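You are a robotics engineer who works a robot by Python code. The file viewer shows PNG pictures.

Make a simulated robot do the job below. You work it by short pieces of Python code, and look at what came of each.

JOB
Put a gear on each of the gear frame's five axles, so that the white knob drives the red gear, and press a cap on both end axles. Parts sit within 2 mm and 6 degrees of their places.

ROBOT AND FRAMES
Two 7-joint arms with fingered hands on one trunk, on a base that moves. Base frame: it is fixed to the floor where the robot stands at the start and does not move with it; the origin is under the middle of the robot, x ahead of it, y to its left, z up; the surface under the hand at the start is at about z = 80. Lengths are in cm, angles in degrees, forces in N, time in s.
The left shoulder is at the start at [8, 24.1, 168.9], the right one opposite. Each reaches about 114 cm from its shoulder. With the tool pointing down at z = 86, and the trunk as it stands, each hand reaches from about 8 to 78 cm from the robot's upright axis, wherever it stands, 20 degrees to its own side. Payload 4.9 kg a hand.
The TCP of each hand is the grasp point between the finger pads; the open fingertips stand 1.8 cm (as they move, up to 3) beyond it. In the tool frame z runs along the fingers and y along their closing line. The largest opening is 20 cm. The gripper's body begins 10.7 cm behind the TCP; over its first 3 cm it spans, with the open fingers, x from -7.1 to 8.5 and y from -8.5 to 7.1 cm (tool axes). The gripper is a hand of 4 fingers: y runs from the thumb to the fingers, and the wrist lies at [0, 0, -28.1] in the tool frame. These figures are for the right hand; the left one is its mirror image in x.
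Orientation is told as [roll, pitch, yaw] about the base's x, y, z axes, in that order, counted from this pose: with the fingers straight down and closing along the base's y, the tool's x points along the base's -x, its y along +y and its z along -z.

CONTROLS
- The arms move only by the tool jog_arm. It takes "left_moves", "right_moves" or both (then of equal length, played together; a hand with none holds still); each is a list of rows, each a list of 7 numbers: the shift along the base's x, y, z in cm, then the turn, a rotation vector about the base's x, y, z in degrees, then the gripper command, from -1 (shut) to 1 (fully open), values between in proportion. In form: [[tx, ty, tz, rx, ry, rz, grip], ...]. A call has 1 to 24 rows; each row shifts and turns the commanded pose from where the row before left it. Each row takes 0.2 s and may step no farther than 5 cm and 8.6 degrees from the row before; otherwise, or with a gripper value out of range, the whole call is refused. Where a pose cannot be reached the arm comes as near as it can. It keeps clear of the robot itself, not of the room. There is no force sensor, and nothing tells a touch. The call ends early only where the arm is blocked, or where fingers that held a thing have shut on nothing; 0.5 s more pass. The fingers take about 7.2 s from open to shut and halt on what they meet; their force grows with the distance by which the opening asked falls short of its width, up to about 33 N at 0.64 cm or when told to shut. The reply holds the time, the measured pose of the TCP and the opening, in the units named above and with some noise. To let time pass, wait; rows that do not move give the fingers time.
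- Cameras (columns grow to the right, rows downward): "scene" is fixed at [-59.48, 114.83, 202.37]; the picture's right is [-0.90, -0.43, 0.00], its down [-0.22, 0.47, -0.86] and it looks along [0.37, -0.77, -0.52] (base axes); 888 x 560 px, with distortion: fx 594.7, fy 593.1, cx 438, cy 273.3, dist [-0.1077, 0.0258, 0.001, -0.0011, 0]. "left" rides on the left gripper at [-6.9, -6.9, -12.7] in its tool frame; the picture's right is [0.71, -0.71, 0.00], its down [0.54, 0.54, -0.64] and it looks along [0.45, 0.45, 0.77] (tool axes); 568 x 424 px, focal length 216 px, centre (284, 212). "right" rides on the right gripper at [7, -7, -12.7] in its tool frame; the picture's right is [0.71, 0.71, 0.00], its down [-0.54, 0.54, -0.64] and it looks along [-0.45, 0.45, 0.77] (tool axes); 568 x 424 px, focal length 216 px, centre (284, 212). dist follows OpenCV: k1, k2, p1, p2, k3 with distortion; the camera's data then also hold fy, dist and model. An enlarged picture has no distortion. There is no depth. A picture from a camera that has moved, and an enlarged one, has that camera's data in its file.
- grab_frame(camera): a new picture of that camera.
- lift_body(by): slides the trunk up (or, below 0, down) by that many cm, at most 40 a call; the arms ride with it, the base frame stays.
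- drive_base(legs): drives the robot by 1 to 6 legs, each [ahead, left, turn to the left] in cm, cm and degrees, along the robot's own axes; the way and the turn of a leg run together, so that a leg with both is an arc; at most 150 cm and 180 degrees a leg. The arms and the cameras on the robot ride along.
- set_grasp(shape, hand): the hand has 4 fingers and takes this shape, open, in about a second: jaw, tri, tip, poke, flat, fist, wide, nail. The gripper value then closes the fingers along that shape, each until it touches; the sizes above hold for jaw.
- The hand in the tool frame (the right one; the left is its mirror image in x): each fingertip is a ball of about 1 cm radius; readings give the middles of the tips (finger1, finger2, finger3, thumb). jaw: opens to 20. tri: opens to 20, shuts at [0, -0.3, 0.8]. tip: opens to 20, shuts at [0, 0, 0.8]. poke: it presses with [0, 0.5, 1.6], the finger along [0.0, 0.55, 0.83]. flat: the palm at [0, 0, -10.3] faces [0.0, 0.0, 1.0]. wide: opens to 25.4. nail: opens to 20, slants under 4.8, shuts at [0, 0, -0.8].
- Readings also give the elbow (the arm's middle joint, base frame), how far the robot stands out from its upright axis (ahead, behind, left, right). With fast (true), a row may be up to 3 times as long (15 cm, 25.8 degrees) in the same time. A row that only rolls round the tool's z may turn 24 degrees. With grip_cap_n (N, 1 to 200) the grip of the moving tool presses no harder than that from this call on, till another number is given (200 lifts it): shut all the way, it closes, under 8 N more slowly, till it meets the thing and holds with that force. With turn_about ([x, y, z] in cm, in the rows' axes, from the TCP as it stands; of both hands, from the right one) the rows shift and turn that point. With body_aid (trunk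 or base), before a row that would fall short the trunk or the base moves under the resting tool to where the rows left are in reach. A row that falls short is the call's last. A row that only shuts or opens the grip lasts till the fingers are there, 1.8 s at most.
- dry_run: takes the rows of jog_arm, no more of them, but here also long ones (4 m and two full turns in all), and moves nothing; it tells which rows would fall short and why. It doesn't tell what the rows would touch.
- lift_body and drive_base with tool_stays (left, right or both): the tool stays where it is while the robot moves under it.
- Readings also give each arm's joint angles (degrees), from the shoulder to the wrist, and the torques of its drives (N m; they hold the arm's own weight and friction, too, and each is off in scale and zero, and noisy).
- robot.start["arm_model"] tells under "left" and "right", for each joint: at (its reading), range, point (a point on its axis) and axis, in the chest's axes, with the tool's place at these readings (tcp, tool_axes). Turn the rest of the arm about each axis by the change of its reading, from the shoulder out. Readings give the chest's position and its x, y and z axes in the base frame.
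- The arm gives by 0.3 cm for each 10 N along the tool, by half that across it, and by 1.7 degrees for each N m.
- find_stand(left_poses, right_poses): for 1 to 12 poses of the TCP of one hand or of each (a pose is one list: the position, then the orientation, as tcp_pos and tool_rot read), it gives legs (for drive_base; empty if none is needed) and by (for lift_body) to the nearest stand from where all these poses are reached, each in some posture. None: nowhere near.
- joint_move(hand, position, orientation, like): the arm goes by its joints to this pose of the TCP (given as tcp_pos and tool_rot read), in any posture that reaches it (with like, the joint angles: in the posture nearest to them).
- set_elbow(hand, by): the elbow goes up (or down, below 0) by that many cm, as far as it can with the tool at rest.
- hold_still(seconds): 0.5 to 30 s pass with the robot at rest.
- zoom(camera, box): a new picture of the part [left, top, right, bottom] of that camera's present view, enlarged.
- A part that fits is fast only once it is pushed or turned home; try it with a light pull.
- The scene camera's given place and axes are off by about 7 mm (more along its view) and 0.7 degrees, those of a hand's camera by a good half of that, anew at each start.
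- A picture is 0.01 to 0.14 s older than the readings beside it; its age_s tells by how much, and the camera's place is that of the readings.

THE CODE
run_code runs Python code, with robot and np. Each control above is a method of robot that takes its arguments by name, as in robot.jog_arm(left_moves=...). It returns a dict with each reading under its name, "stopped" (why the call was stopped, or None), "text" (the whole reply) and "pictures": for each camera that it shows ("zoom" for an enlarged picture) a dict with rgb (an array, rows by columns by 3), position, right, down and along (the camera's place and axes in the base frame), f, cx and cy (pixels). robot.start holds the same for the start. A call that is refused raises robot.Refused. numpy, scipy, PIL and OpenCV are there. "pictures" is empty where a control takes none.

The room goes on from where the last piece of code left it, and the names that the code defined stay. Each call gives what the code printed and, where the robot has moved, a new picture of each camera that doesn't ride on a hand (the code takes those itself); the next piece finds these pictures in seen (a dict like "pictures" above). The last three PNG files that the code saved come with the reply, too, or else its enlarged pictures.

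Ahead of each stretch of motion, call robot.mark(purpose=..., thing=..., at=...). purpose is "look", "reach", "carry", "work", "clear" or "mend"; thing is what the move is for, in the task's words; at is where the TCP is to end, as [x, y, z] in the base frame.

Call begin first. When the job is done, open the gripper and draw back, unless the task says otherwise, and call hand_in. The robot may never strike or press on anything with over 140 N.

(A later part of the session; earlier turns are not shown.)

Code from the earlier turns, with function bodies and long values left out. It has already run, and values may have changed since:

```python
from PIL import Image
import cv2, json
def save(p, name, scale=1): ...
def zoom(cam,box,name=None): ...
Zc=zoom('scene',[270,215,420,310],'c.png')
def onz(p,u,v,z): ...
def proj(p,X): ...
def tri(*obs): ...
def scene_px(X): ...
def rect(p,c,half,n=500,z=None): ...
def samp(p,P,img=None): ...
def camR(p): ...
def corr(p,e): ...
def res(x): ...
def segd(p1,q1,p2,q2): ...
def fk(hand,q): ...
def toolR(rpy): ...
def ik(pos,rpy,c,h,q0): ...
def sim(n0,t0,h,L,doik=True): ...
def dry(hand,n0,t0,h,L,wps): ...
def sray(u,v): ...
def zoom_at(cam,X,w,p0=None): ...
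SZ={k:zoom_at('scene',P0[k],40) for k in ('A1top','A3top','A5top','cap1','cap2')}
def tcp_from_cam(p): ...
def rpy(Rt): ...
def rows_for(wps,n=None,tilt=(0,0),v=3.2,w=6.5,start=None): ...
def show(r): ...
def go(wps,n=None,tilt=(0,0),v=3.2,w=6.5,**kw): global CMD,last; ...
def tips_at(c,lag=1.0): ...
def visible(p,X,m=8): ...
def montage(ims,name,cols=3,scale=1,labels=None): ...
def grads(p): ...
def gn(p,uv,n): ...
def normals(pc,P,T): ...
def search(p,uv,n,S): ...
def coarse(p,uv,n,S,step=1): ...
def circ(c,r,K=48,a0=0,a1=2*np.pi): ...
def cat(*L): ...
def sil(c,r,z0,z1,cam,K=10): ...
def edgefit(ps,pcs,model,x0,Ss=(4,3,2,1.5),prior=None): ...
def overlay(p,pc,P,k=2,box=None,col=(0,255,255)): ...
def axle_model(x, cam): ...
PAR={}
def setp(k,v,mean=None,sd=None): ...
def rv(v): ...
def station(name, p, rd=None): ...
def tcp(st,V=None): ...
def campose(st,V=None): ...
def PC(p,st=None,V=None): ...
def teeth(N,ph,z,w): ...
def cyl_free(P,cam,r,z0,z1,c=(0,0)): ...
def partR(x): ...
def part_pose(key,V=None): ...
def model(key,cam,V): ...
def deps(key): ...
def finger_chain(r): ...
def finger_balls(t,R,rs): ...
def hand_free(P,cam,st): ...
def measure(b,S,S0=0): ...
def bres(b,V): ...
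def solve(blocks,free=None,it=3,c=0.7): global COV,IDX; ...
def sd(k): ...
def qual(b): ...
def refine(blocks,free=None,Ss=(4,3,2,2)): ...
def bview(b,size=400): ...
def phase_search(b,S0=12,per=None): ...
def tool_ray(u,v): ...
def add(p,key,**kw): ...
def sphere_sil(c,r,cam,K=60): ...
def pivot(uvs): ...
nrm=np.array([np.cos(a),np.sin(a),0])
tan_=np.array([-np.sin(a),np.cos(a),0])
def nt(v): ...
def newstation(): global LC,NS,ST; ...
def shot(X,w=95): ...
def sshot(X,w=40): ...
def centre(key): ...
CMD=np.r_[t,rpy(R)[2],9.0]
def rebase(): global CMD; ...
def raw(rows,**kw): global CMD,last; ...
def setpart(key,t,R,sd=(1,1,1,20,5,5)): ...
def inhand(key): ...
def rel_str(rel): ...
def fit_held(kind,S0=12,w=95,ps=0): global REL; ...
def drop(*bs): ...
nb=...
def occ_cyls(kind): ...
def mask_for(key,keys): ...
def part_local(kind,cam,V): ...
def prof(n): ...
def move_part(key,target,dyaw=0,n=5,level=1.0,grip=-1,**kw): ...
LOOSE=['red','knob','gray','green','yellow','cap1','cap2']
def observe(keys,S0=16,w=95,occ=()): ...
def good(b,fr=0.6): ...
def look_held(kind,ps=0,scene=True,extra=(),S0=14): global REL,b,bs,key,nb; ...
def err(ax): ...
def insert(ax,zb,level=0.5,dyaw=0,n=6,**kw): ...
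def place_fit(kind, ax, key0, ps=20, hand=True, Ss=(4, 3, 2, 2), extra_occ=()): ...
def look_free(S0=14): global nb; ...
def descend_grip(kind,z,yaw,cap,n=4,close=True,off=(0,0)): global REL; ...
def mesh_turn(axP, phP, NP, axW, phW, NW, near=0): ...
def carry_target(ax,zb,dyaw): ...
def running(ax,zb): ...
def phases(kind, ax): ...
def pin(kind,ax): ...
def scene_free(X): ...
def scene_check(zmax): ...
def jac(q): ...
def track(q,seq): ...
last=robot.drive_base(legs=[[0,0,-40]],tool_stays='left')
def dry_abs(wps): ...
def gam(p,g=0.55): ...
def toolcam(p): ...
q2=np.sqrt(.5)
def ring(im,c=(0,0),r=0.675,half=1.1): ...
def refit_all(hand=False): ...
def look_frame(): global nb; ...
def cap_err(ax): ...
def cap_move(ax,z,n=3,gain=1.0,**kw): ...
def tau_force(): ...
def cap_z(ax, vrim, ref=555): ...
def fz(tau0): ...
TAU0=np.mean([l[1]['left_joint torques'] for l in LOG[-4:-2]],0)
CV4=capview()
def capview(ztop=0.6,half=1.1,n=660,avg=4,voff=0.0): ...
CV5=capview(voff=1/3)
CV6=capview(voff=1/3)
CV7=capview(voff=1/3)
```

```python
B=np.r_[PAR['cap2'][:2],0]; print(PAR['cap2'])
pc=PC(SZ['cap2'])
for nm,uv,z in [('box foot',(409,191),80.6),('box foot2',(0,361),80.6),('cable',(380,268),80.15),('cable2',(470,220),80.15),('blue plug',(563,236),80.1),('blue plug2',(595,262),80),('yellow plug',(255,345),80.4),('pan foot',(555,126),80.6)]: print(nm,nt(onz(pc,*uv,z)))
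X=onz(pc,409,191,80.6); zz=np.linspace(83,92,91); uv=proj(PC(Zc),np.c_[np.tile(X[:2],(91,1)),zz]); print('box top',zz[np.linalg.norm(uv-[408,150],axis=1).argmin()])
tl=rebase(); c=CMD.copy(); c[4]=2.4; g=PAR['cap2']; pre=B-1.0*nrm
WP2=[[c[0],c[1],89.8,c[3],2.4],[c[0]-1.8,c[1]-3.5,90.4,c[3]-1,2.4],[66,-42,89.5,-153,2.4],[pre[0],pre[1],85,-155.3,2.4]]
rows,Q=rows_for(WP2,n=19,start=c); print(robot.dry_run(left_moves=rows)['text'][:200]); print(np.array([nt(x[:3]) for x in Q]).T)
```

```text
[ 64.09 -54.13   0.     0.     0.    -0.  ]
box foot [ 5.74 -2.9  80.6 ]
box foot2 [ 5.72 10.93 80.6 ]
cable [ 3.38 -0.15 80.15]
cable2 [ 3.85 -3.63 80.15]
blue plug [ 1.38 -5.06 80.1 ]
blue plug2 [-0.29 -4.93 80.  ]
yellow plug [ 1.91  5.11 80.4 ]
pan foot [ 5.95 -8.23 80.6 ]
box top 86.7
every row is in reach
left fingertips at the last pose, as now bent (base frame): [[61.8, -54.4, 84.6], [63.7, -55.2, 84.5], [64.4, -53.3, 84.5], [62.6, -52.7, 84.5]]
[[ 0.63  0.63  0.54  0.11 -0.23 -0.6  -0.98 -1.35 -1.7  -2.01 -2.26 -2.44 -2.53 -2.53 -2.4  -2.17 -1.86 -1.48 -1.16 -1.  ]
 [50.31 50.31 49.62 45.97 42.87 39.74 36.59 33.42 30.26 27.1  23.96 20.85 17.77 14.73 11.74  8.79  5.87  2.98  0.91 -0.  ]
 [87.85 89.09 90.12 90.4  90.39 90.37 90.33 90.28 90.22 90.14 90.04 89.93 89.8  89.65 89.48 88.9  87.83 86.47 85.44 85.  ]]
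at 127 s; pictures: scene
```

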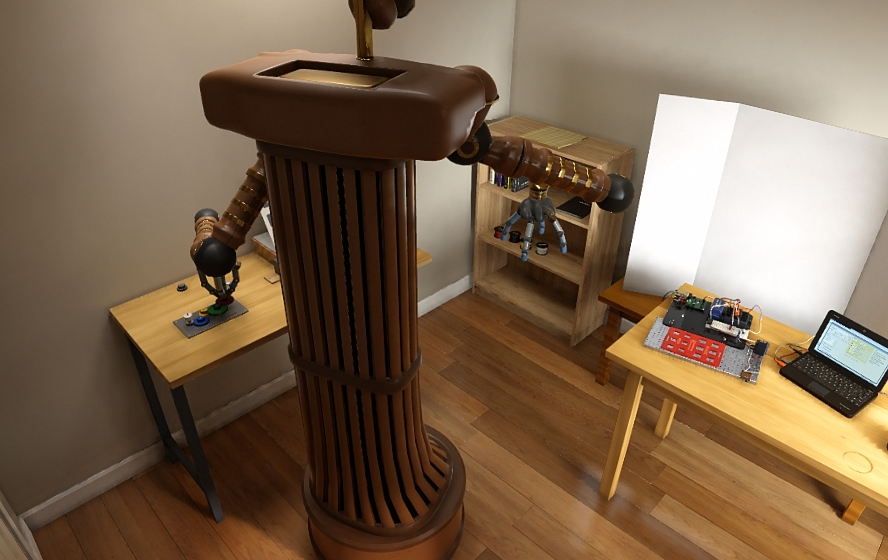

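```python
robot.mark(purpose='clear',thing='cap',at=[CMD[0],CMD[1],89.9])
raw([[0,0,-0.25,0,0,0,-1],[0,0,0,0,0,0,-0.77]])
rr=np.linalg.norm(np.array(last['left_fingertips'])[:,:2],axis=1)
if rr.min()<1.85: raw([[0,0,0,0,0,0,-0.77]]*2)
look_frame(); tl=rebase(); c=CMD.copy()
LEAN=-3*tan_[:2]
robot.mark(purpose='reach',thing='second cap',at=[B[0],B[1],81.9])
WP2=[[c[0],c[1],89.8,c[3],2.3],[c[0]-1.8,c[1]-3.5,90.4,c[3]-1,2.3],[66,-42,89.5,-149,2.3],[pre[0],pre[1],84.6,-150.3,2.3]]
go(WP2,n=20,tilt=tl+(rv([0,0,10.5])@np.r_[LEAN,0])[:2])
look_free(30); print(PAR['cap2'],sd('cap2')); save(LC,'l.png',2)
setp('cap_A5',[*PAR['A5'],6.04,0,0,0],sd=[.01,.01,1,1e-3,3,3]); bc=dict(p=sshot(centre('cap_A5'),40),key='cap_A5'); refine([bc],['cap_A5']); print(PAR['cap_A5'],qual(bc))
montage([bview(bc,560),gam(bc['p'],0.8)[:560,164:724]]+[bview(x,560) for x in nb][:1],'a.png',3)
```

```text
t 128.4 tcp [82.12, -7.26, 88.02] [0.0, -0.2, -139.8] w 2.39 | cmd [  82.13   -7.15   87.6  -139.68    2.3 ] | stopped None
 tips [[-2.0, -0.08, 0.84], [-0.16, 1.97, 0.77], [2.16, 0.0, 0.8], [-0.02, -2.15, 0.73]] 
 q [-9.5, -50.7, 59.2, 112.9, 42.2, -83.2, -5.3] tau [2.27, -12.82, 7.72, 8.02, -0.27, 0.22, -0.29] elbow [51.08, 19.6, 124.1] chest z 153.89
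{"left joints allow a turn about the tool's z of": [180.0, -220.0]}
L54 tcp [82.17 -7.2  87.97] [   0.02   -0.17 -139.77] minus cmd [ 0.03 -0.04  0.37]
['L54:gray 202/205 0.28', 'L54:blue_pL45 86/87 0.37', 'L54:green_pL45 85/89 0.63', 'L54:red_pL45 120/137 0.47']
tcp [82.148, -7.205, 87.898] [   0.02   -0.17 -139.73] +- [0.004, 0.003, 0.008]
t 132.9 tcp [63.13, -53.74, 84.57] [1.9, 2.2, -150.3] w 2.35 | cmd [  63.15  -53.78   84.6  -150.3     2.3 ] | stopped None
 tips [[-2.11, 0.01, 0.85], [-0.04, 2.03, 0.8], [2.16, 0.0, 0.8], [-0.02, -2.15, 0.73]] 
 q [-41.1, -4.1, 60.2, 102.9, 1.4, -99.1, 8.6] tau [0.86, 9.04, -2.2, 12.7, -0.22, 0.34, -0.13] elbow [46.81, -14.52, 109.1] chest z 153.85
{"left joints allow a turn about the tool's z of": [240.0, -160.0]}
L55 tcp [ 63.14 -53.68  84.56] [   1.88    2.13 -150.35] minus cmd [-0.01  0.1  -0.04]
['L55:cap2 43/43 0.42']
tcp [63.092, -53.669, 84.572] [   1.88    2.13 -150.35]
[ 64.11 -54.14  -0.     0.     0.    -0.  ] [  0.02   0.03   0.   100.     0.     0.  ]
[82.21 -7.22  6.02  0.   -0.61 -0.8 ] S:cap_A5 52/60 0.50
at 133 s; pictures: scene, l.png, a.png
```

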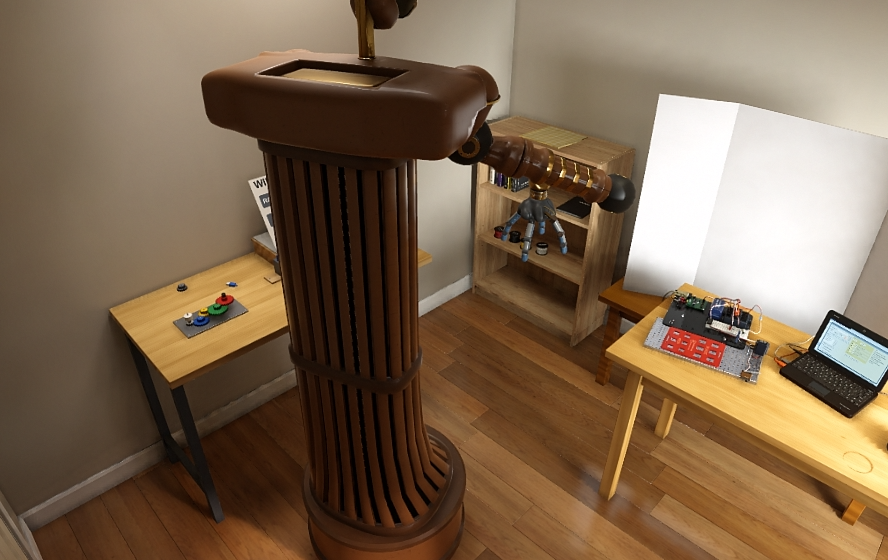

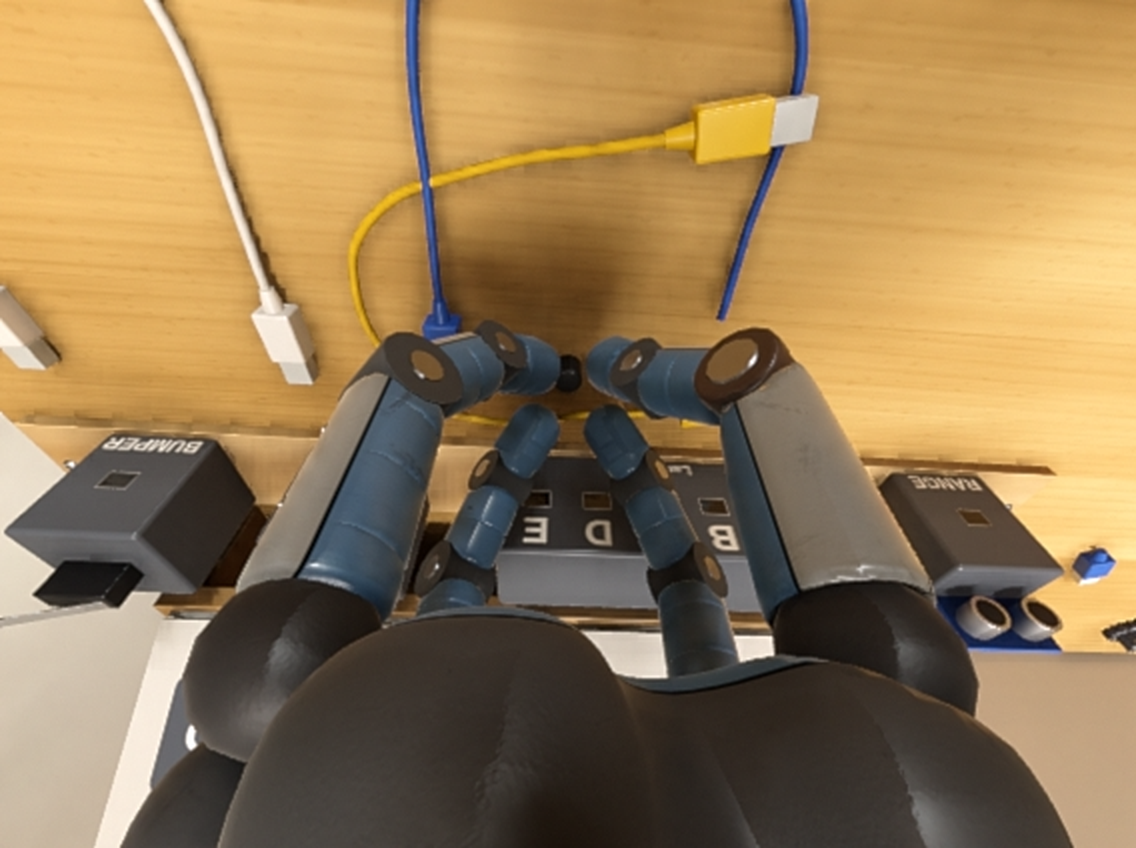

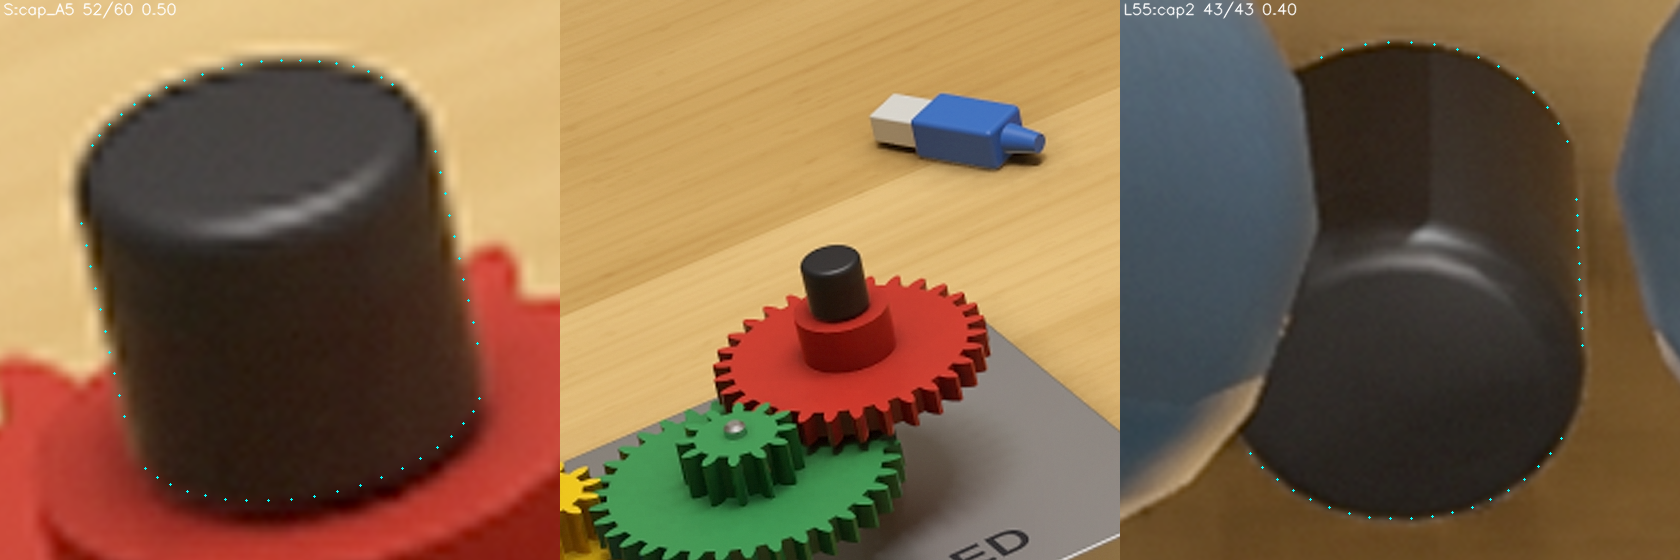

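```python
B=np.r_[PAR['cap2'][:2],0]; pc=PC(LC); bf=nt(onz(pc,290,228.7,80.6)); print('box foot',bf,'cable',nt(onz(pc,286,208,80.15)))
t,R=tcp(ST); T=np.r_[B[:2],81.0]-R@[-0.01,0.05,0.8]
kn=[nt(T+R@(np.array([*d,0])*7.35+np.array([d[1],-d[0],0])*s+[0,0,-4.5])) for d in ([0,1],[1,0]) for s in (-1,1)]; print(np.array(kn),T)
if bf[0]>5.55:
    robot.mark(purpose='reach',thing='second cap',at=[T[0],T[1],81.88])
    d=T-t; sx=np.array([.3,.45,.25,0,0]); sz=np.array([.08,.17,.28,.3,.17])
    raw([[d[0]*a,d[1]*a,d[2]*s,0,0,0,-0.77] for a,s in zip(sx,sz)],grip_cap_n=5)
    newstation(); P_before=shot(centre('cap2')); bc=dict(p=P_before,key='cap2',mask=lambda P,cam:(P[:,2]<80.02)|(P[:,2]>81.15)); measure(bc,4,16); solve([bc],['P'+ST],c=5); refine([bc],['P'+ST])
    REL=inhand('cap2'); t,R=tcp(ST); print(qual(bc),rel_str(REL),t,rpy(R),'grip point',R.T@(np.r_[B[:2],81.05]-t)); CVb=capview()
    if np.linalg.norm((R.T@(np.r_[B[:2],81.05]-t))[:2]-[0,.05])<0.15 and 81.74<t[2]<81.94:
        raw([[0,0,0,0,0,0,-1]],grip_cap_n=5); LOOSE.remove('cap2'); newstation()
    CW0=capview(); montage([ring(CVb),ring(CW0),bview(bc,660)],'a.png',3)
```

```text
box foot [ 5.85  1.28 80.6 ] cable [ 3.14  0.57 80.15]
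[[ 4.68 -5.5  86.5 ]
 [ 5.97 -3.97 86.57]
 [ 5.2   4.98 86.6 ]
 [ 3.67  6.27 86.53]] [ 64.06 -54.08  81.8 ]
t 134.1 tcp [64.2, -54.1, 82.01] [1.9, 2.2, -150.3] w 2.38 | cmd [  64.12  -54.19   81.83 -150.3     2.3 ] | stopped None
 tips [[-2.11, 0.01, 0.85], [-0.04, 2.03, 0.8], [2.16, 0.0, 0.8], [-0.02, -2.15, 0.73]] 
 q [-40.0, -2.4, 61.2, 98.3, -0.1, -95.3, 6.2] tau [1.84, 9.18, -2.04, 11.2, -0.37, 0.46, -0.21] elbow [46.08, -15.27, 109.05] chest z 153.87
{"left joints allow a turn about the tool's z of": [240.0, -160.0]}
L56 tcp [ 64.03 -54.06  81.94] [   1.9     2.12 -150.33] minus cmd [-0.08  0.13  0.11]
L56:cap2 31/31 0.36 in hand [-0.135, -0.098, 1.846] rot [150.33, -2.13, -1.91] [ 64.19 -54.14  81.85] [   1.91    2.13 -150.33] grip point [-0.1  -0.06  0.8 ]
t 135.4 tcp [64.16, -54.14, 81.96] [1.9, 2.0, -150.4] w 1.26 | cmd [  64.12  -54.19   81.83 -150.3     0.  ] | stopped None
 tips [[-1.41, 0.03, 0.82], [0.01, 1.41, 0.7], [1.39, -0.07, 0.85], [0.0, -1.52, 0.7]] 
 q [-40.0, -2.4, 61.2, 98.3, 0.0, -95.2, 6.2] tau [1.1, 8.59, -2.04, 11.11, -0.65, 0.45, -0.26] elbow [46.08, -15.27, 109.05] chest z 153.85
{"left joints allow a turn about the tool's z of": [240.0, -160.0]}
L57 tcp [ 64.   -54.1   81.89] [   1.93    1.98 -150.38] minus cmd [-0.12  0.09  0.06]
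at 135 s; pictures: scene, a.png
```

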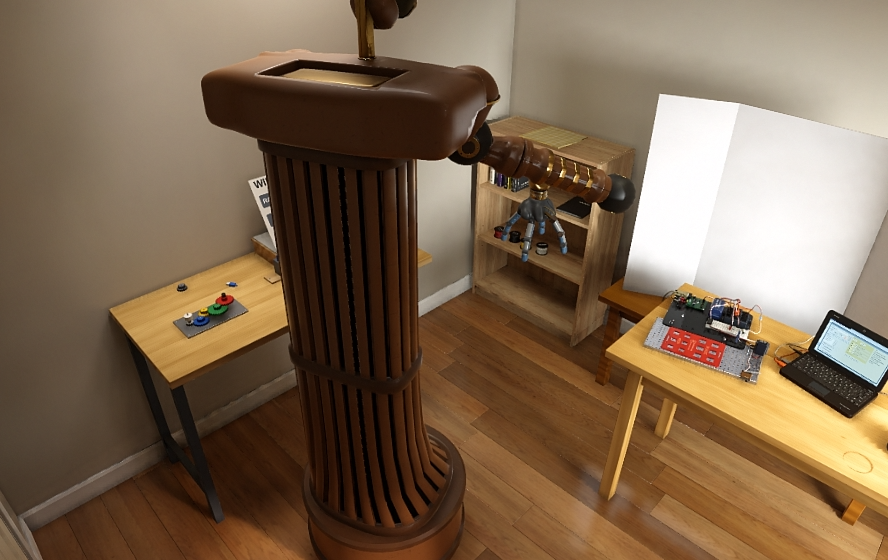

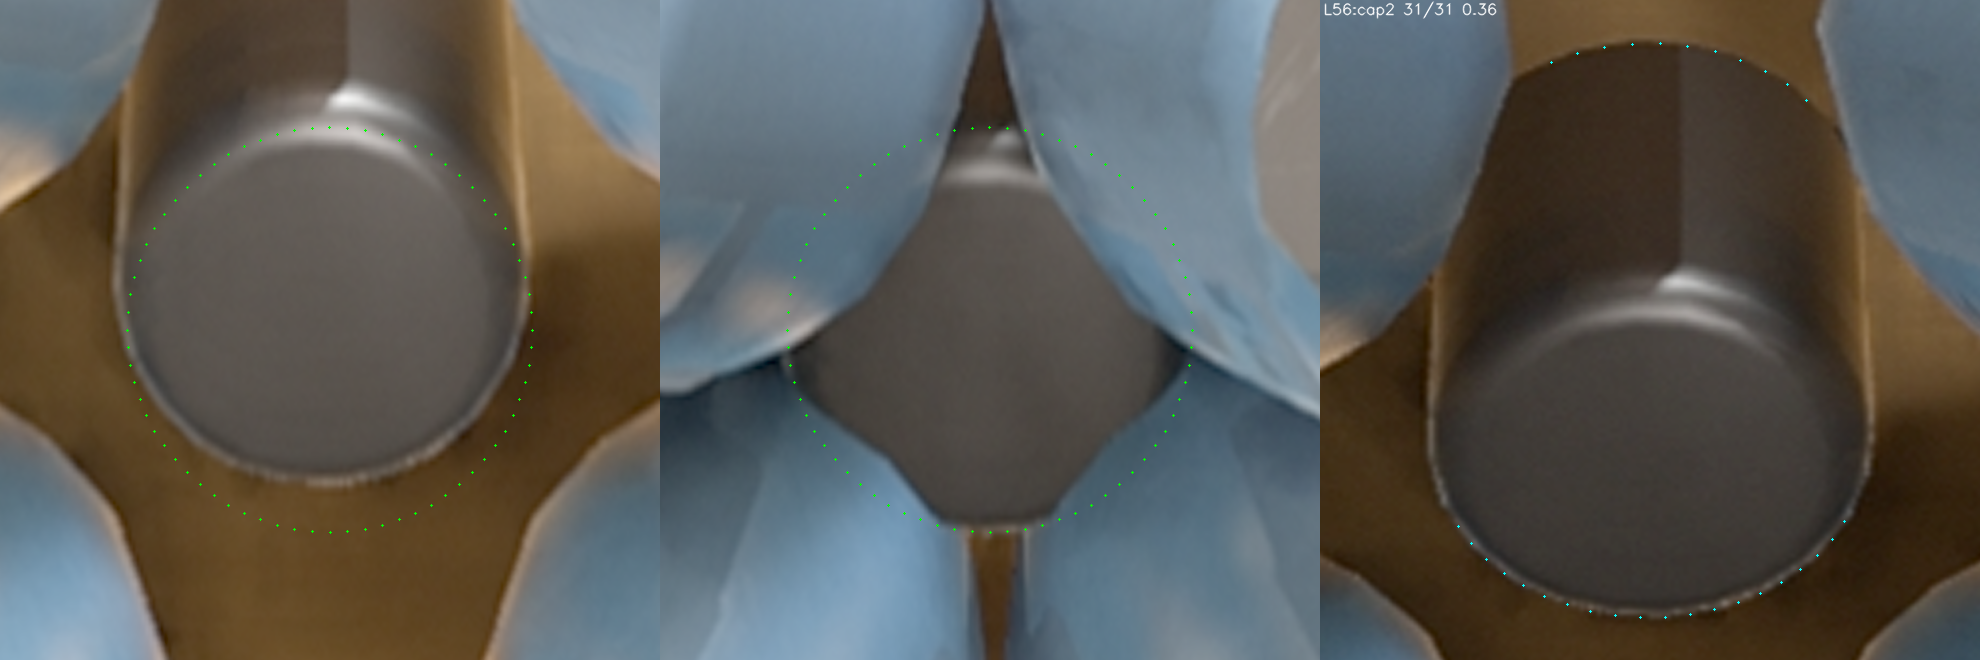

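```python
refit_all()
CAPB=np.array([0.0,0.005,1.87]); rebase(); c=CMD.copy(); t,R=tcp(ST); T=np.r_[PAR['A1'],86.35]-R@CAPB; a1=c[:3]-1.0*nrm+0.5*tan_
wp=[[a1[0],a1[1],85.2,c[3],0],[66.3,-42,89.8,c[3],0],[T[0]-2.2,T[1]-5.5,90.2,c[3],0],[*T,c[3],0]]
rows,Q=rows_for(wp,n=23); d=robot.dry_run(left_moves=rows); print(d['text'][:100],max(np.linalg.norm(np.array(rows)[:,:3],axis=1)))
if 'every row is in reach' in d:
    robot.mark(purpose='carry',thing='second cap',at=[T[0],T[1],86.8])
    go(wp,n=23,tilt=-0.12*LEAN)
    look_frame(); cap_err('A1'); CW1=capview(); montage([ring(CW0),ring(CW1)],'a.png',2); save(LC,'l.png',1.5); Image.fromarray(gam(sshot([*PAR['A1'],86],40))).save('b.png')
```

```text
red_pL57 z 84.0 phase -7.8 tilt [ 0.05 -0.05] ['S:red_pL57 248/277 0.37']
green_pL57 z 82.99 phase 71.1 tilt [-0.04 -0.02] ['S:green_pL57 300/308 0.33']
yellow_pL57 z 82.01 phase -95.3 tilt [-0.06  0.03] ['S:yellow_pL57 164/166 0.33']
blue_pL57 z 81.01 phase 115.5 tilt [-0.06 -0.04] ['S:blue_pL57 243/246 0.32']
knob_pL57 z 80.99 phase 29.4 tilt [-0.14  0.05] ['S:knob_pL57 126/135 0.36']
every row is in reach
left fingertips at the last pose, as now bent (base frame): [[85.6, 5.1, 87.3] 3.780366411074989
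t 141.2 tcp [86.71, 5.75, 88.13] [1.6, 1.9, -150.5] w 1.3 | cmd [  86.67    5.9    88.22 -150.38    0.  ] | stopped None
 tips [[-1.55, 0.01, 0.71], [-0.03, 1.58, 0.81], [1.42, -0.02, 0.82], [0.0, -1.52, 0.7]] 
 q [-3.4, -52.4, 67.0, 103.8, 47.0, -78.7, -34.0] tau [2.2, -15.05, 9.16, 8.5, -0.41, 0.29, -0.13] elbow [48.17, 21.4, 125.44] chest z 153.81
{"left joints allow a turn about the tool's z of": [150.0, -250.0]}
L58 tcp [86.63  5.8  88.13] [   1.64    1.87 -150.49] minus cmd [-0.04 -0.1  -0.08]
['L58:blue_pL57 221/245 0.65', 'L58:yellow_pL57 39/39 0.31', 'L58:green_pL57 195/197 0.56', 'L58:red_pL57 234/274 0.36', 'L58:knob_pL57 74/79 0.42']
tcp [86.747, 5.801, 88.09] [   1.6     1.82 -150.42] +- [0.006, 0.003, 0.007]
cap bottom off axle [0.065, -0.096] z 86.221
at 141 s; pictures: scene, a.png, l.png, b.png
```

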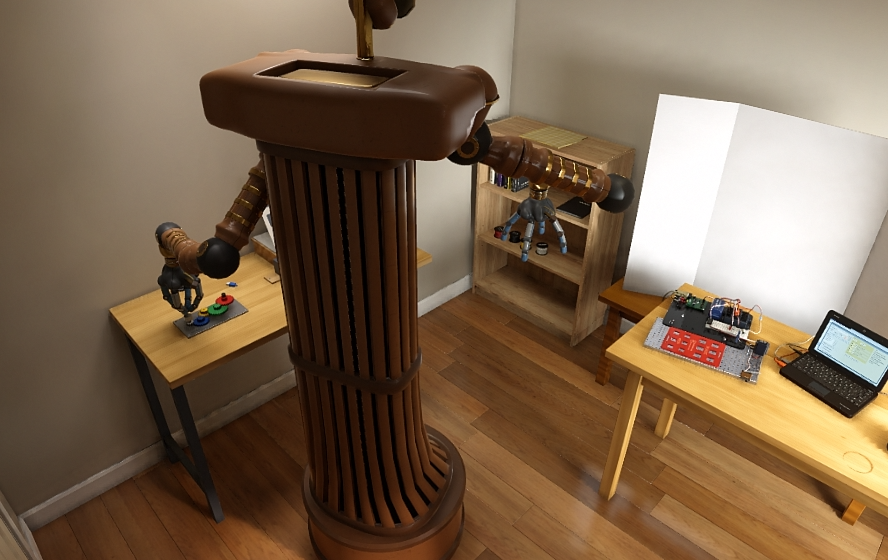

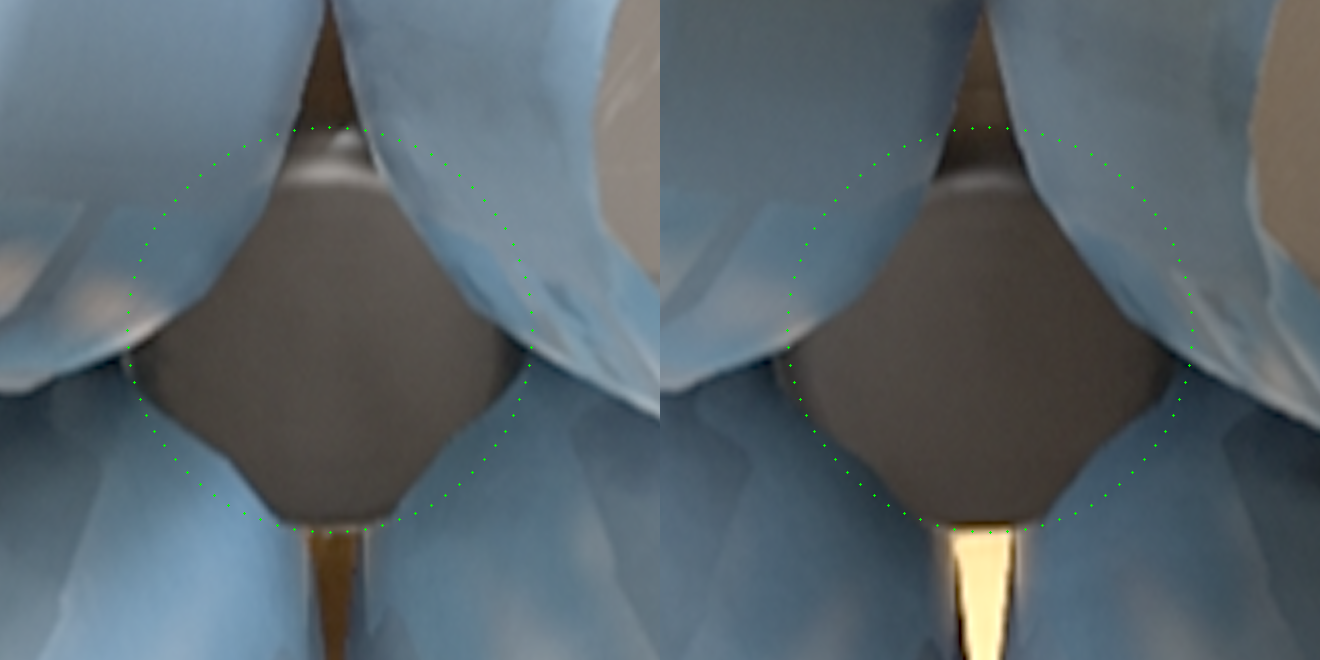

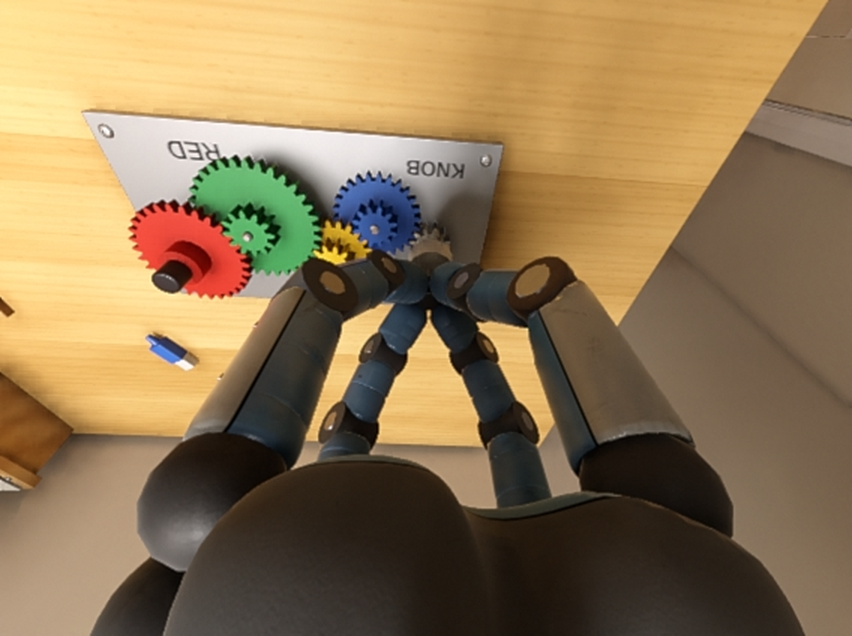

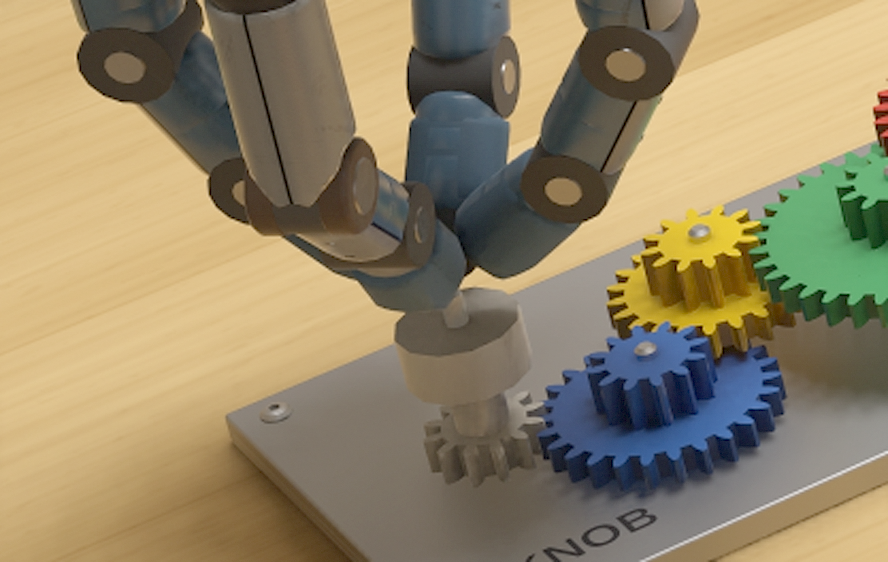

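```python
CAPB=CAPB+[-0.015,0.028,0]; taus=[last['left_joint torques']]
cap_move('A1',85.78); look_frame(); X=cap_err('A1'); taus.append(last['left_joint torques']); TAU0=np.mean(taus,0)
if np.linalg.norm(X[:2]-PAR['A1'])<0.06:
    robot.mark(purpose='work',thing='second cap',at=[CMD[0],CMD[1],86.65])
    cap_move('A1',85.3,n=4); look_frame(); X=cap_err('A1'); print('force',fz(TAU0))
CW2=capview(); montage([ring(CW1),ring(CW2)],'a.png',2); Image.fromarray(gam(sshot([*PAR['A1'],86],40))).save('b.png')
```

```text
cap bottom off axle [0.066, -0.128] z 86.222
t 142.1 tcp [86.59, 5.94, 87.77] [1.6, 1.9, -150.5] w 1.3 | cmd [  86.61    6.03   87.78 -150.38    0.  ] | stopped None
 tips [[-1.55, 0.01, 0.71], [-0.03, 1.58, 0.81], [1.42, -0.02, 0.82], [0.0, -1.52, 0.7]] 
 q [-3.3, -52.3, 66.7, 103.3, 46.9, -78.3, -34.3] tau [1.19, -14.64, 9.15, 9.15, -0.39, 0.35, -0.16] elbow [48.07, 21.39, 125.2] chest z 153.81
{"left joints allow a turn about the tool's z of": [150.0, -250.0]}
L59 tcp [86.62  5.97 87.69] [   1.6     1.86 -150.43] minus cmd [ 0.01 -0.06 -0.09]
['L59:blue_pL57 212/231 0.66', 'L59:green_pL57 196/196 0.51', 'L59:red_pL57 242/281 0.40', 'L59:knob_pL57 72/77 0.47']
tcp [86.634, 5.946, 87.708] [   1.58    1.81 -150.41] +- [0.006, 0.004, 0.007]
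cap bottom off axle [-0.048, 0.018] z 85.84
cap bottom off axle [-0.048, 0.018] z 85.84
t 143.2 tcp [86.76, 5.77, 87.23] [1.6, 1.9, -150.5] w 1.29 | cmd [  86.65    6.01   87.24 -150.38    0.  ] | stopped None
 tips [[-1.55, 0.01, 0.71], [-0.03, 1.58, 0.81], [1.42, -0.02, 0.82], [0.0, -1.52, 0.7]] 
 q [-3.5, -52.0, 66.6, 102.6, 46.7, -77.8, -34.5] tau [1.26, -15.58, 8.64, 7.71, -0.52, 0.41, -0.17] elbow [48.03, 21.12, 125.36] chest z 153.81
{"left joints allow a turn about the tool's z of": [150.0, -250.0]}
L60 tcp [86.68  5.88 87.21] [   1.62    1.86 -150.48] minus cmd [ 0.03 -0.14 -0.03]
['L60:blue_pL57 196/215 0.66', 'L60:green_pL57 186/189 0.52', 'L60:red_pL57 236/273 0.40', 'L60:knob_pL57 66/73 0.38']
tcp [86.697, 5.954, 87.187] [   1.59    1.8  -150.43] +- [0.005, 0.003, 0.007]
cap bottom off axle [0.015, 0.025] z 85.319
force [ 0.93 -0.9   2.51]
at 143 s; pictures: scene, a.png, b.png
```

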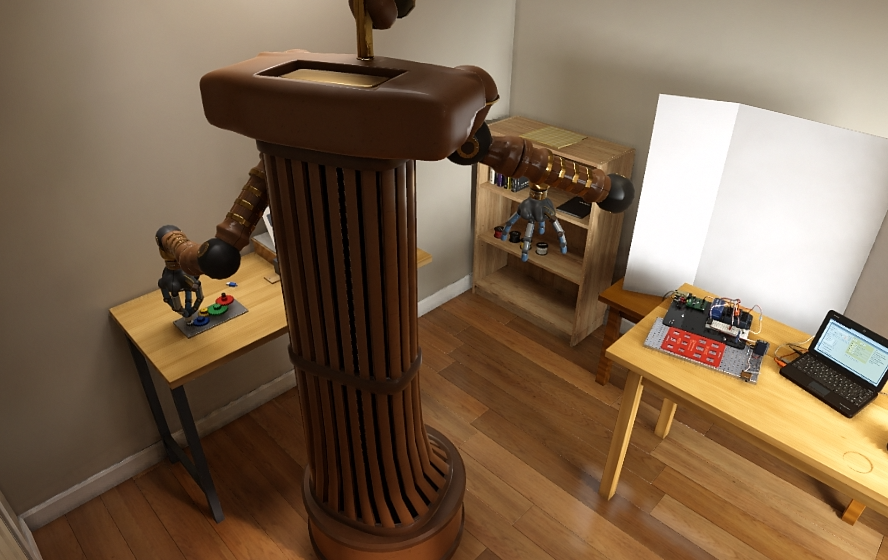

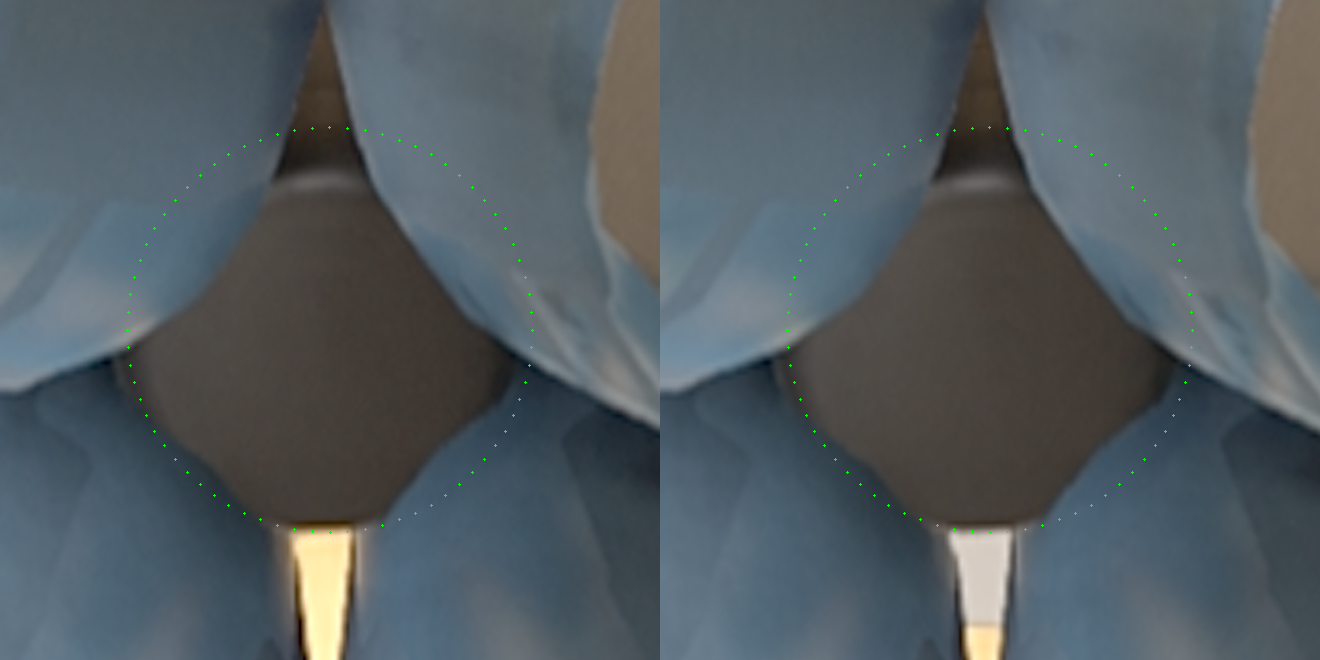

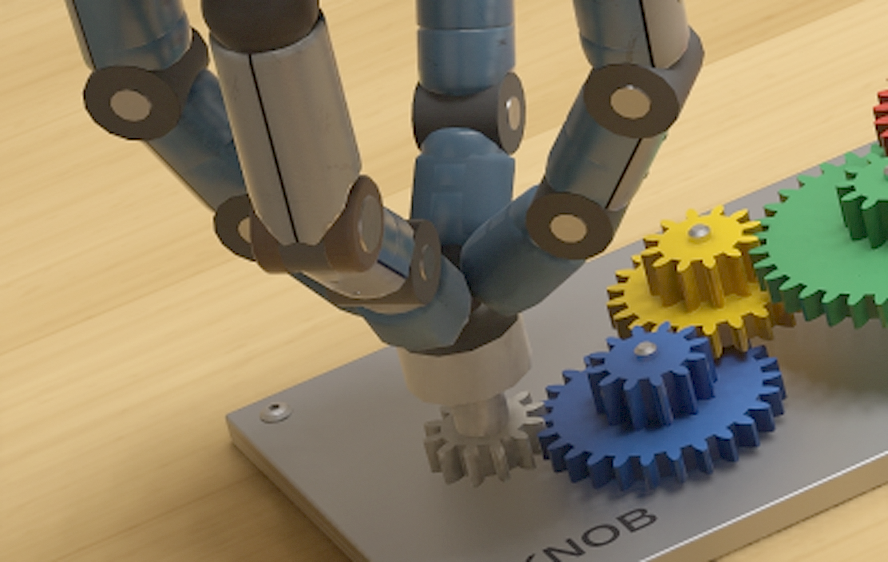

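```python
def cap_z(ax,vrim,ref=536):
    t,R=tcp(ST); a=R.T@(np.r_[PAR[ax],t[2]-CAPB[2]]-t); dv=(vrim-ref)/300-((a[0]+a[1])-(CAPB[0]+CAPB[1]))*q2
    return t[2]-CAPB[2]+dv*1.18
robot.mark(purpose='work',thing='second cap',at=[CMD[0],CMD[1],86.55])
raw([[0,0,-dz,0,0,0,-1] for dz in (0.1,0.15,0.2,0.25,0.3,0.3,0.2)],grip_cap_n=15); look_frame(); X=cap_err('A1'); print('force on hand',fz(TAU0))
CW3=capview(voff=1/3); montage([CW2,CW3],'a.png',2); Image.fromarray(gam(sshot([*PAR['A1'],86],40))).save('b.png')
print([(v,round(float(cap_z('A1',v+100)),2)) for v in (450,470,490,510,530,550)])
```

```text
t 144.9 tcp [86.69, 5.89, 86.55] [1.7, 2.0, -150.5] w 1.37 | cmd [  86.65    6.01   85.74 -150.38    0.  ] | stopped None
 tips [[-1.42, 0.11, 0.59], [0.05, 1.34, 0.71], [1.25, -0.17, 0.71], [0.02, -1.37, 0.56]] 
 q [-3.6, -51.6, 66.3, 101.6, 46.4, -76.9, -34.9] tau [0.9, -12.86, 2.97, 0.82, -0.85, 0.18, -0.28] elbow [48.17, 21.13, 124.67] chest z 153.94
{"left joints allow a turn about the tool's z of": [150.0, -250.0]}
L61 tcp [86.68  5.92 86.5 ] [   1.69    2.   -150.49] minus cmd [ 0.02 -0.1   0.76]
['L61:blue_pL57 183/197 0.67', 'L61:green_pL57 184/184 0.51', 'L61:red_pL57 234/270 0.40', 'L61:knob_pL57 61/63 0.40']
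tcp [86.674, 5.944, 86.529] [   1.67    1.95 -150.45] +- [0.005, 0.003, 0.007]
cap bottom off axle [-0.003, 0.015] z 84.661
force on hand [ 2.65 -3.46 24.23]
[(450, 84.71), (470, 84.78), (490, 84.86), (510, 84.94), (530, 85.02), (550, 85.1)]
at 145 s; pictures: scene, a.png, b.png
```

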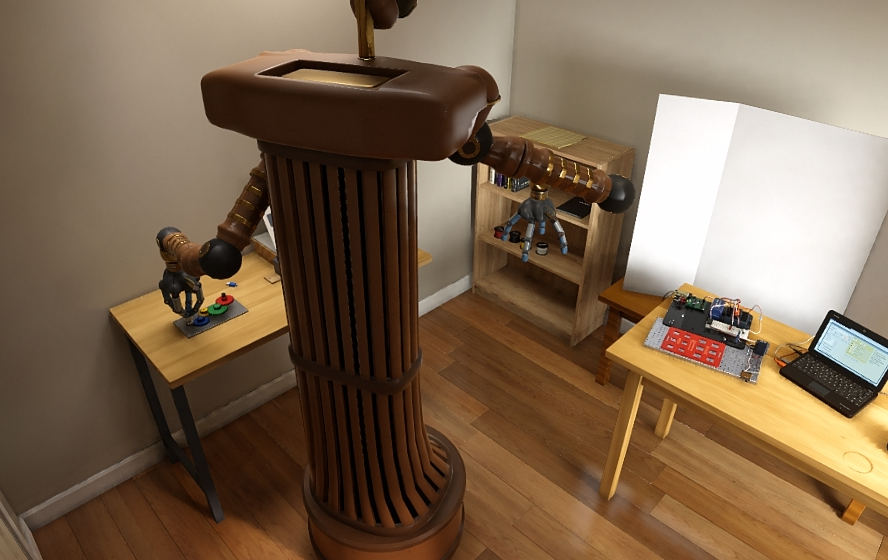

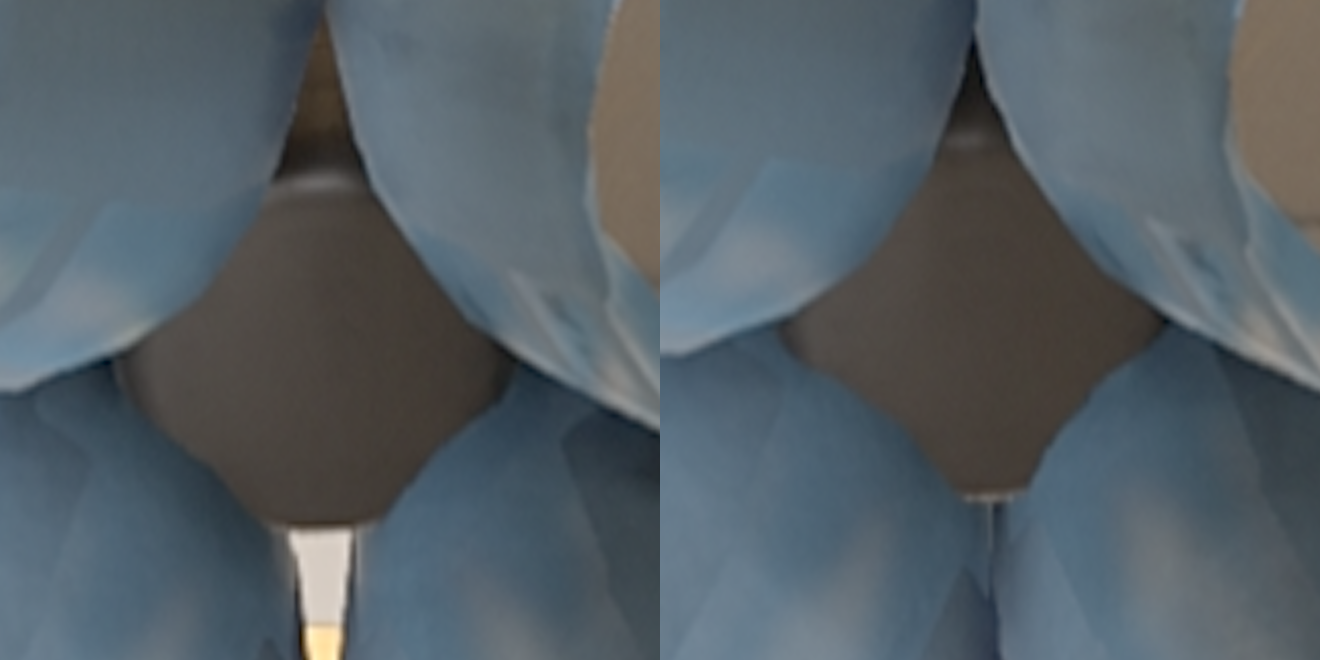

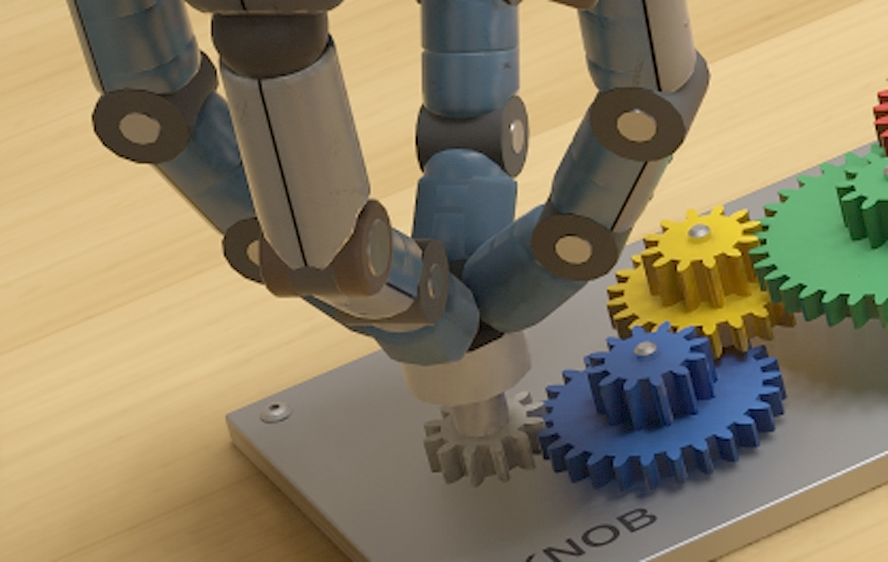

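```python
robot.mark(purpose='work',thing='second cap',at=[CMD[0],CMD[1],86.8])
raw([[0,0,dz,0,0,0,-1] for dz in (0.3,0.45,0.35,0.2,0.1)],grip_cap_n=10); look_frame(); X=cap_err('A1'); print('force on hand',fz(TAU0))
CW4=capview(voff=1/3); montage([CW3,CW4],'a.png',2)
print([(v,round(float(cap_z('A1',v+100)),2)) for v in (390,410,430,450,470,490)])
```

```text
t 146.4 tcp [86.7, 5.96, 87.13] [1.6, 1.8, -150.4] w 1.26 | cmd [  86.65    6.01   87.14 -150.38    0.  ] | stopped None
 tips [[-1.44, 0.12, 0.73], [-0.04, 1.4, 0.75], [1.41, -0.15, 0.64], [-0.02, -1.41, 0.7]] 
 q [-3.5, -52.0, 66.6, 102.5, 46.7, -77.7, -34.5] tau [1.78, -16.84, 10.61, 8.24, -0.6, 0.36, -0.22] elbow [48.18, 21.25, 125.04] chest z 153.87
{"left joints allow a turn about the tool's z of": [150.0, -250.0]}
L62 tcp [86.64  6.01 87.11] [   1.57    1.83 -150.44] minus cmd [-0.02 -0.   -0.02]
['L62:blue_pL57 208/216 0.51', 'L62:green_pL57 177/187 0.57', 'L62:red_pL57 226/265 0.37', 'L62:knob_pL57 66/70 0.44']
tcp [86.721, 5.983, 87.076] [   1.57    1.77 -150.39] +- [0.005, 0.003, 0.007]
cap bottom off axle [0.038, 0.054] z 85.208
force on hand [ 1.95 -1.38 -1.33]
[(390, 85.05), (410, 85.13), (430, 85.21), (450, 85.29), (470, 85.37), (490, 85.44)]
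at 146 s; pictures: scene, a.png
```

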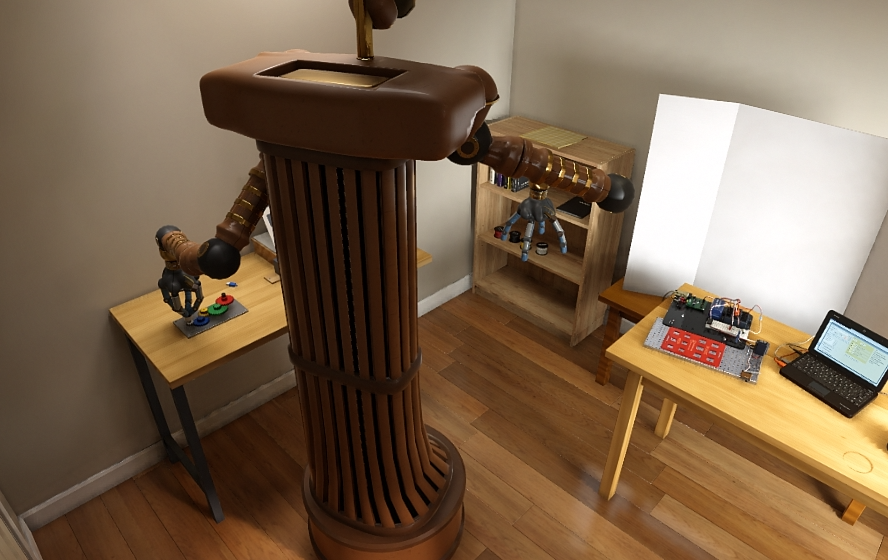

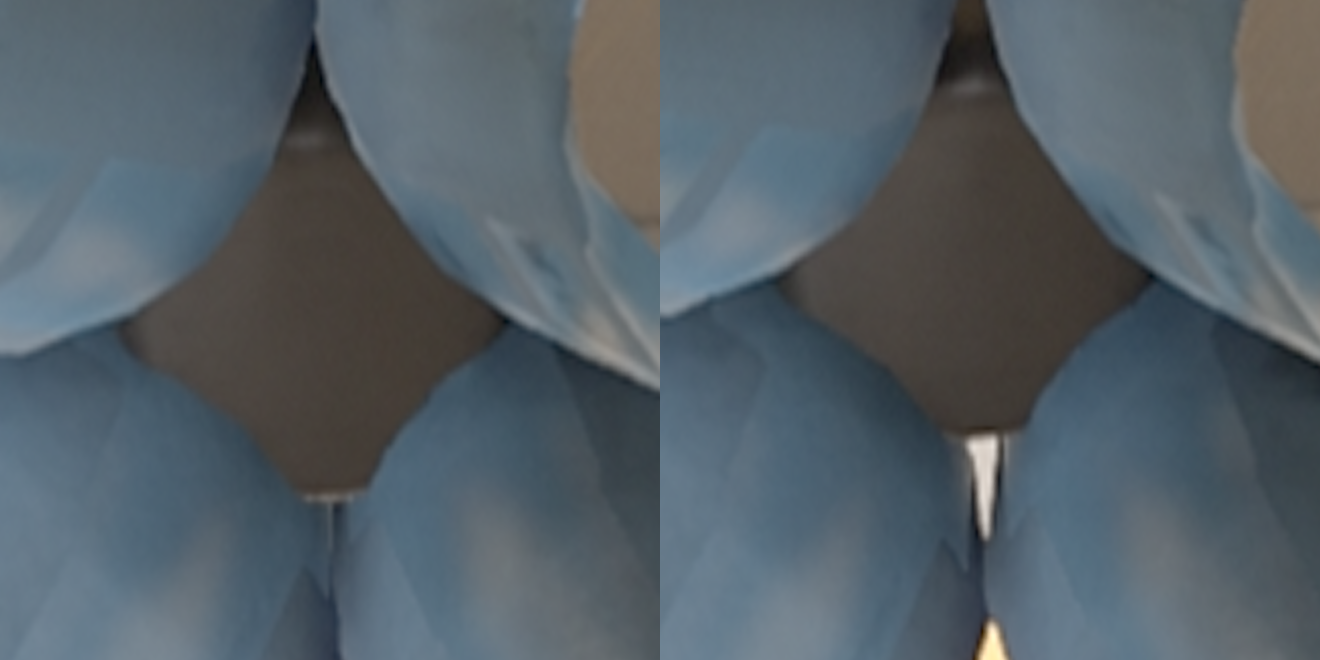

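```python
robot.mark(purpose='work',thing='second cap',at=[CMD[0],CMD[1],88.2])
t,R=tcp(ST); z_=-R[:,2]; w=0.4*np.degrees([z_[1],-z_[0],0]); X=t+R@CAPB; d=np.r_[PAR['A1'],86.4]-rv(w)@R@CAPB-t
raw([[d[0]*a,d[1]*a,d[2]*s,*(w*a),-1] for a,s in zip((0,.2,.4,.4),(.2,.35,.3,.15))],grip_cap_n=7); look_frame(); X=cap_err('A1'); TAUUP=np.array(last['left_joint torques']); print(fz(TAU0))
CW5=capview(); montage([ring(CW1),ring(CW5)],'a.png',2)
t,R=tcp(ST); setpart('cap_h',t+R@CAPB,np.eye(3)); p=sshot(centre('cap_h'),40); pc=PC(p)
Image.fromarray(overlay(dict(rgb=gam(p,0.7)),pc,circ(t+R@CAPB,0.686,40)[0],5)[1100:1700,1900:2600]).save('b.png')
```

```text
t 147.4 tcp [86.59, 5.86, 88.26] [1.5, 1.0, -150.4] w 1.22 | cmd [  86.65    5.95   88.33 -150.38    0.  ] | stopped None
 tips [[-1.43, -0.04, 0.76], [0.09, 1.45, 0.75], [1.39, -0.12, 0.71], [-0.02, -1.41, 0.7]] 
 q [-3.8, -52.7, 67.4, 103.5, 47.9, -79.2, -34.2] tau [1.82, -15.24, 9.44, 7.61, -0.33, 0.32, -0.18] elbow [48.34, 21.47, 125.7] chest z 153.86
{"left joints allow a turn about the tool's z of": [140.0, -250.0]}
L63 tcp [86.58  5.91 88.26] [   1.49    1.03 -150.43] minus cmd [-0.06 -0.05 -0.07]
['L63:blue_pL57 230/244 0.55', 'L63:yellow_pL57 39/39 0.30', 'L63:green_pL57 195/202 0.58', 'L63:red_pL57 240/281 0.37', 'L63:knob_pL57 73/78 0.35']
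tcp [86.658, 5.933, 88.217] [   1.45    1.03 -150.4 ] +- [0.006, 0.003, 0.008]
cap bottom off axle [-0.048, -0.005] z 86.349
[ 1.12 -1.19  2.02]
at 147 s; pictures: scene, a.png, b.png
```

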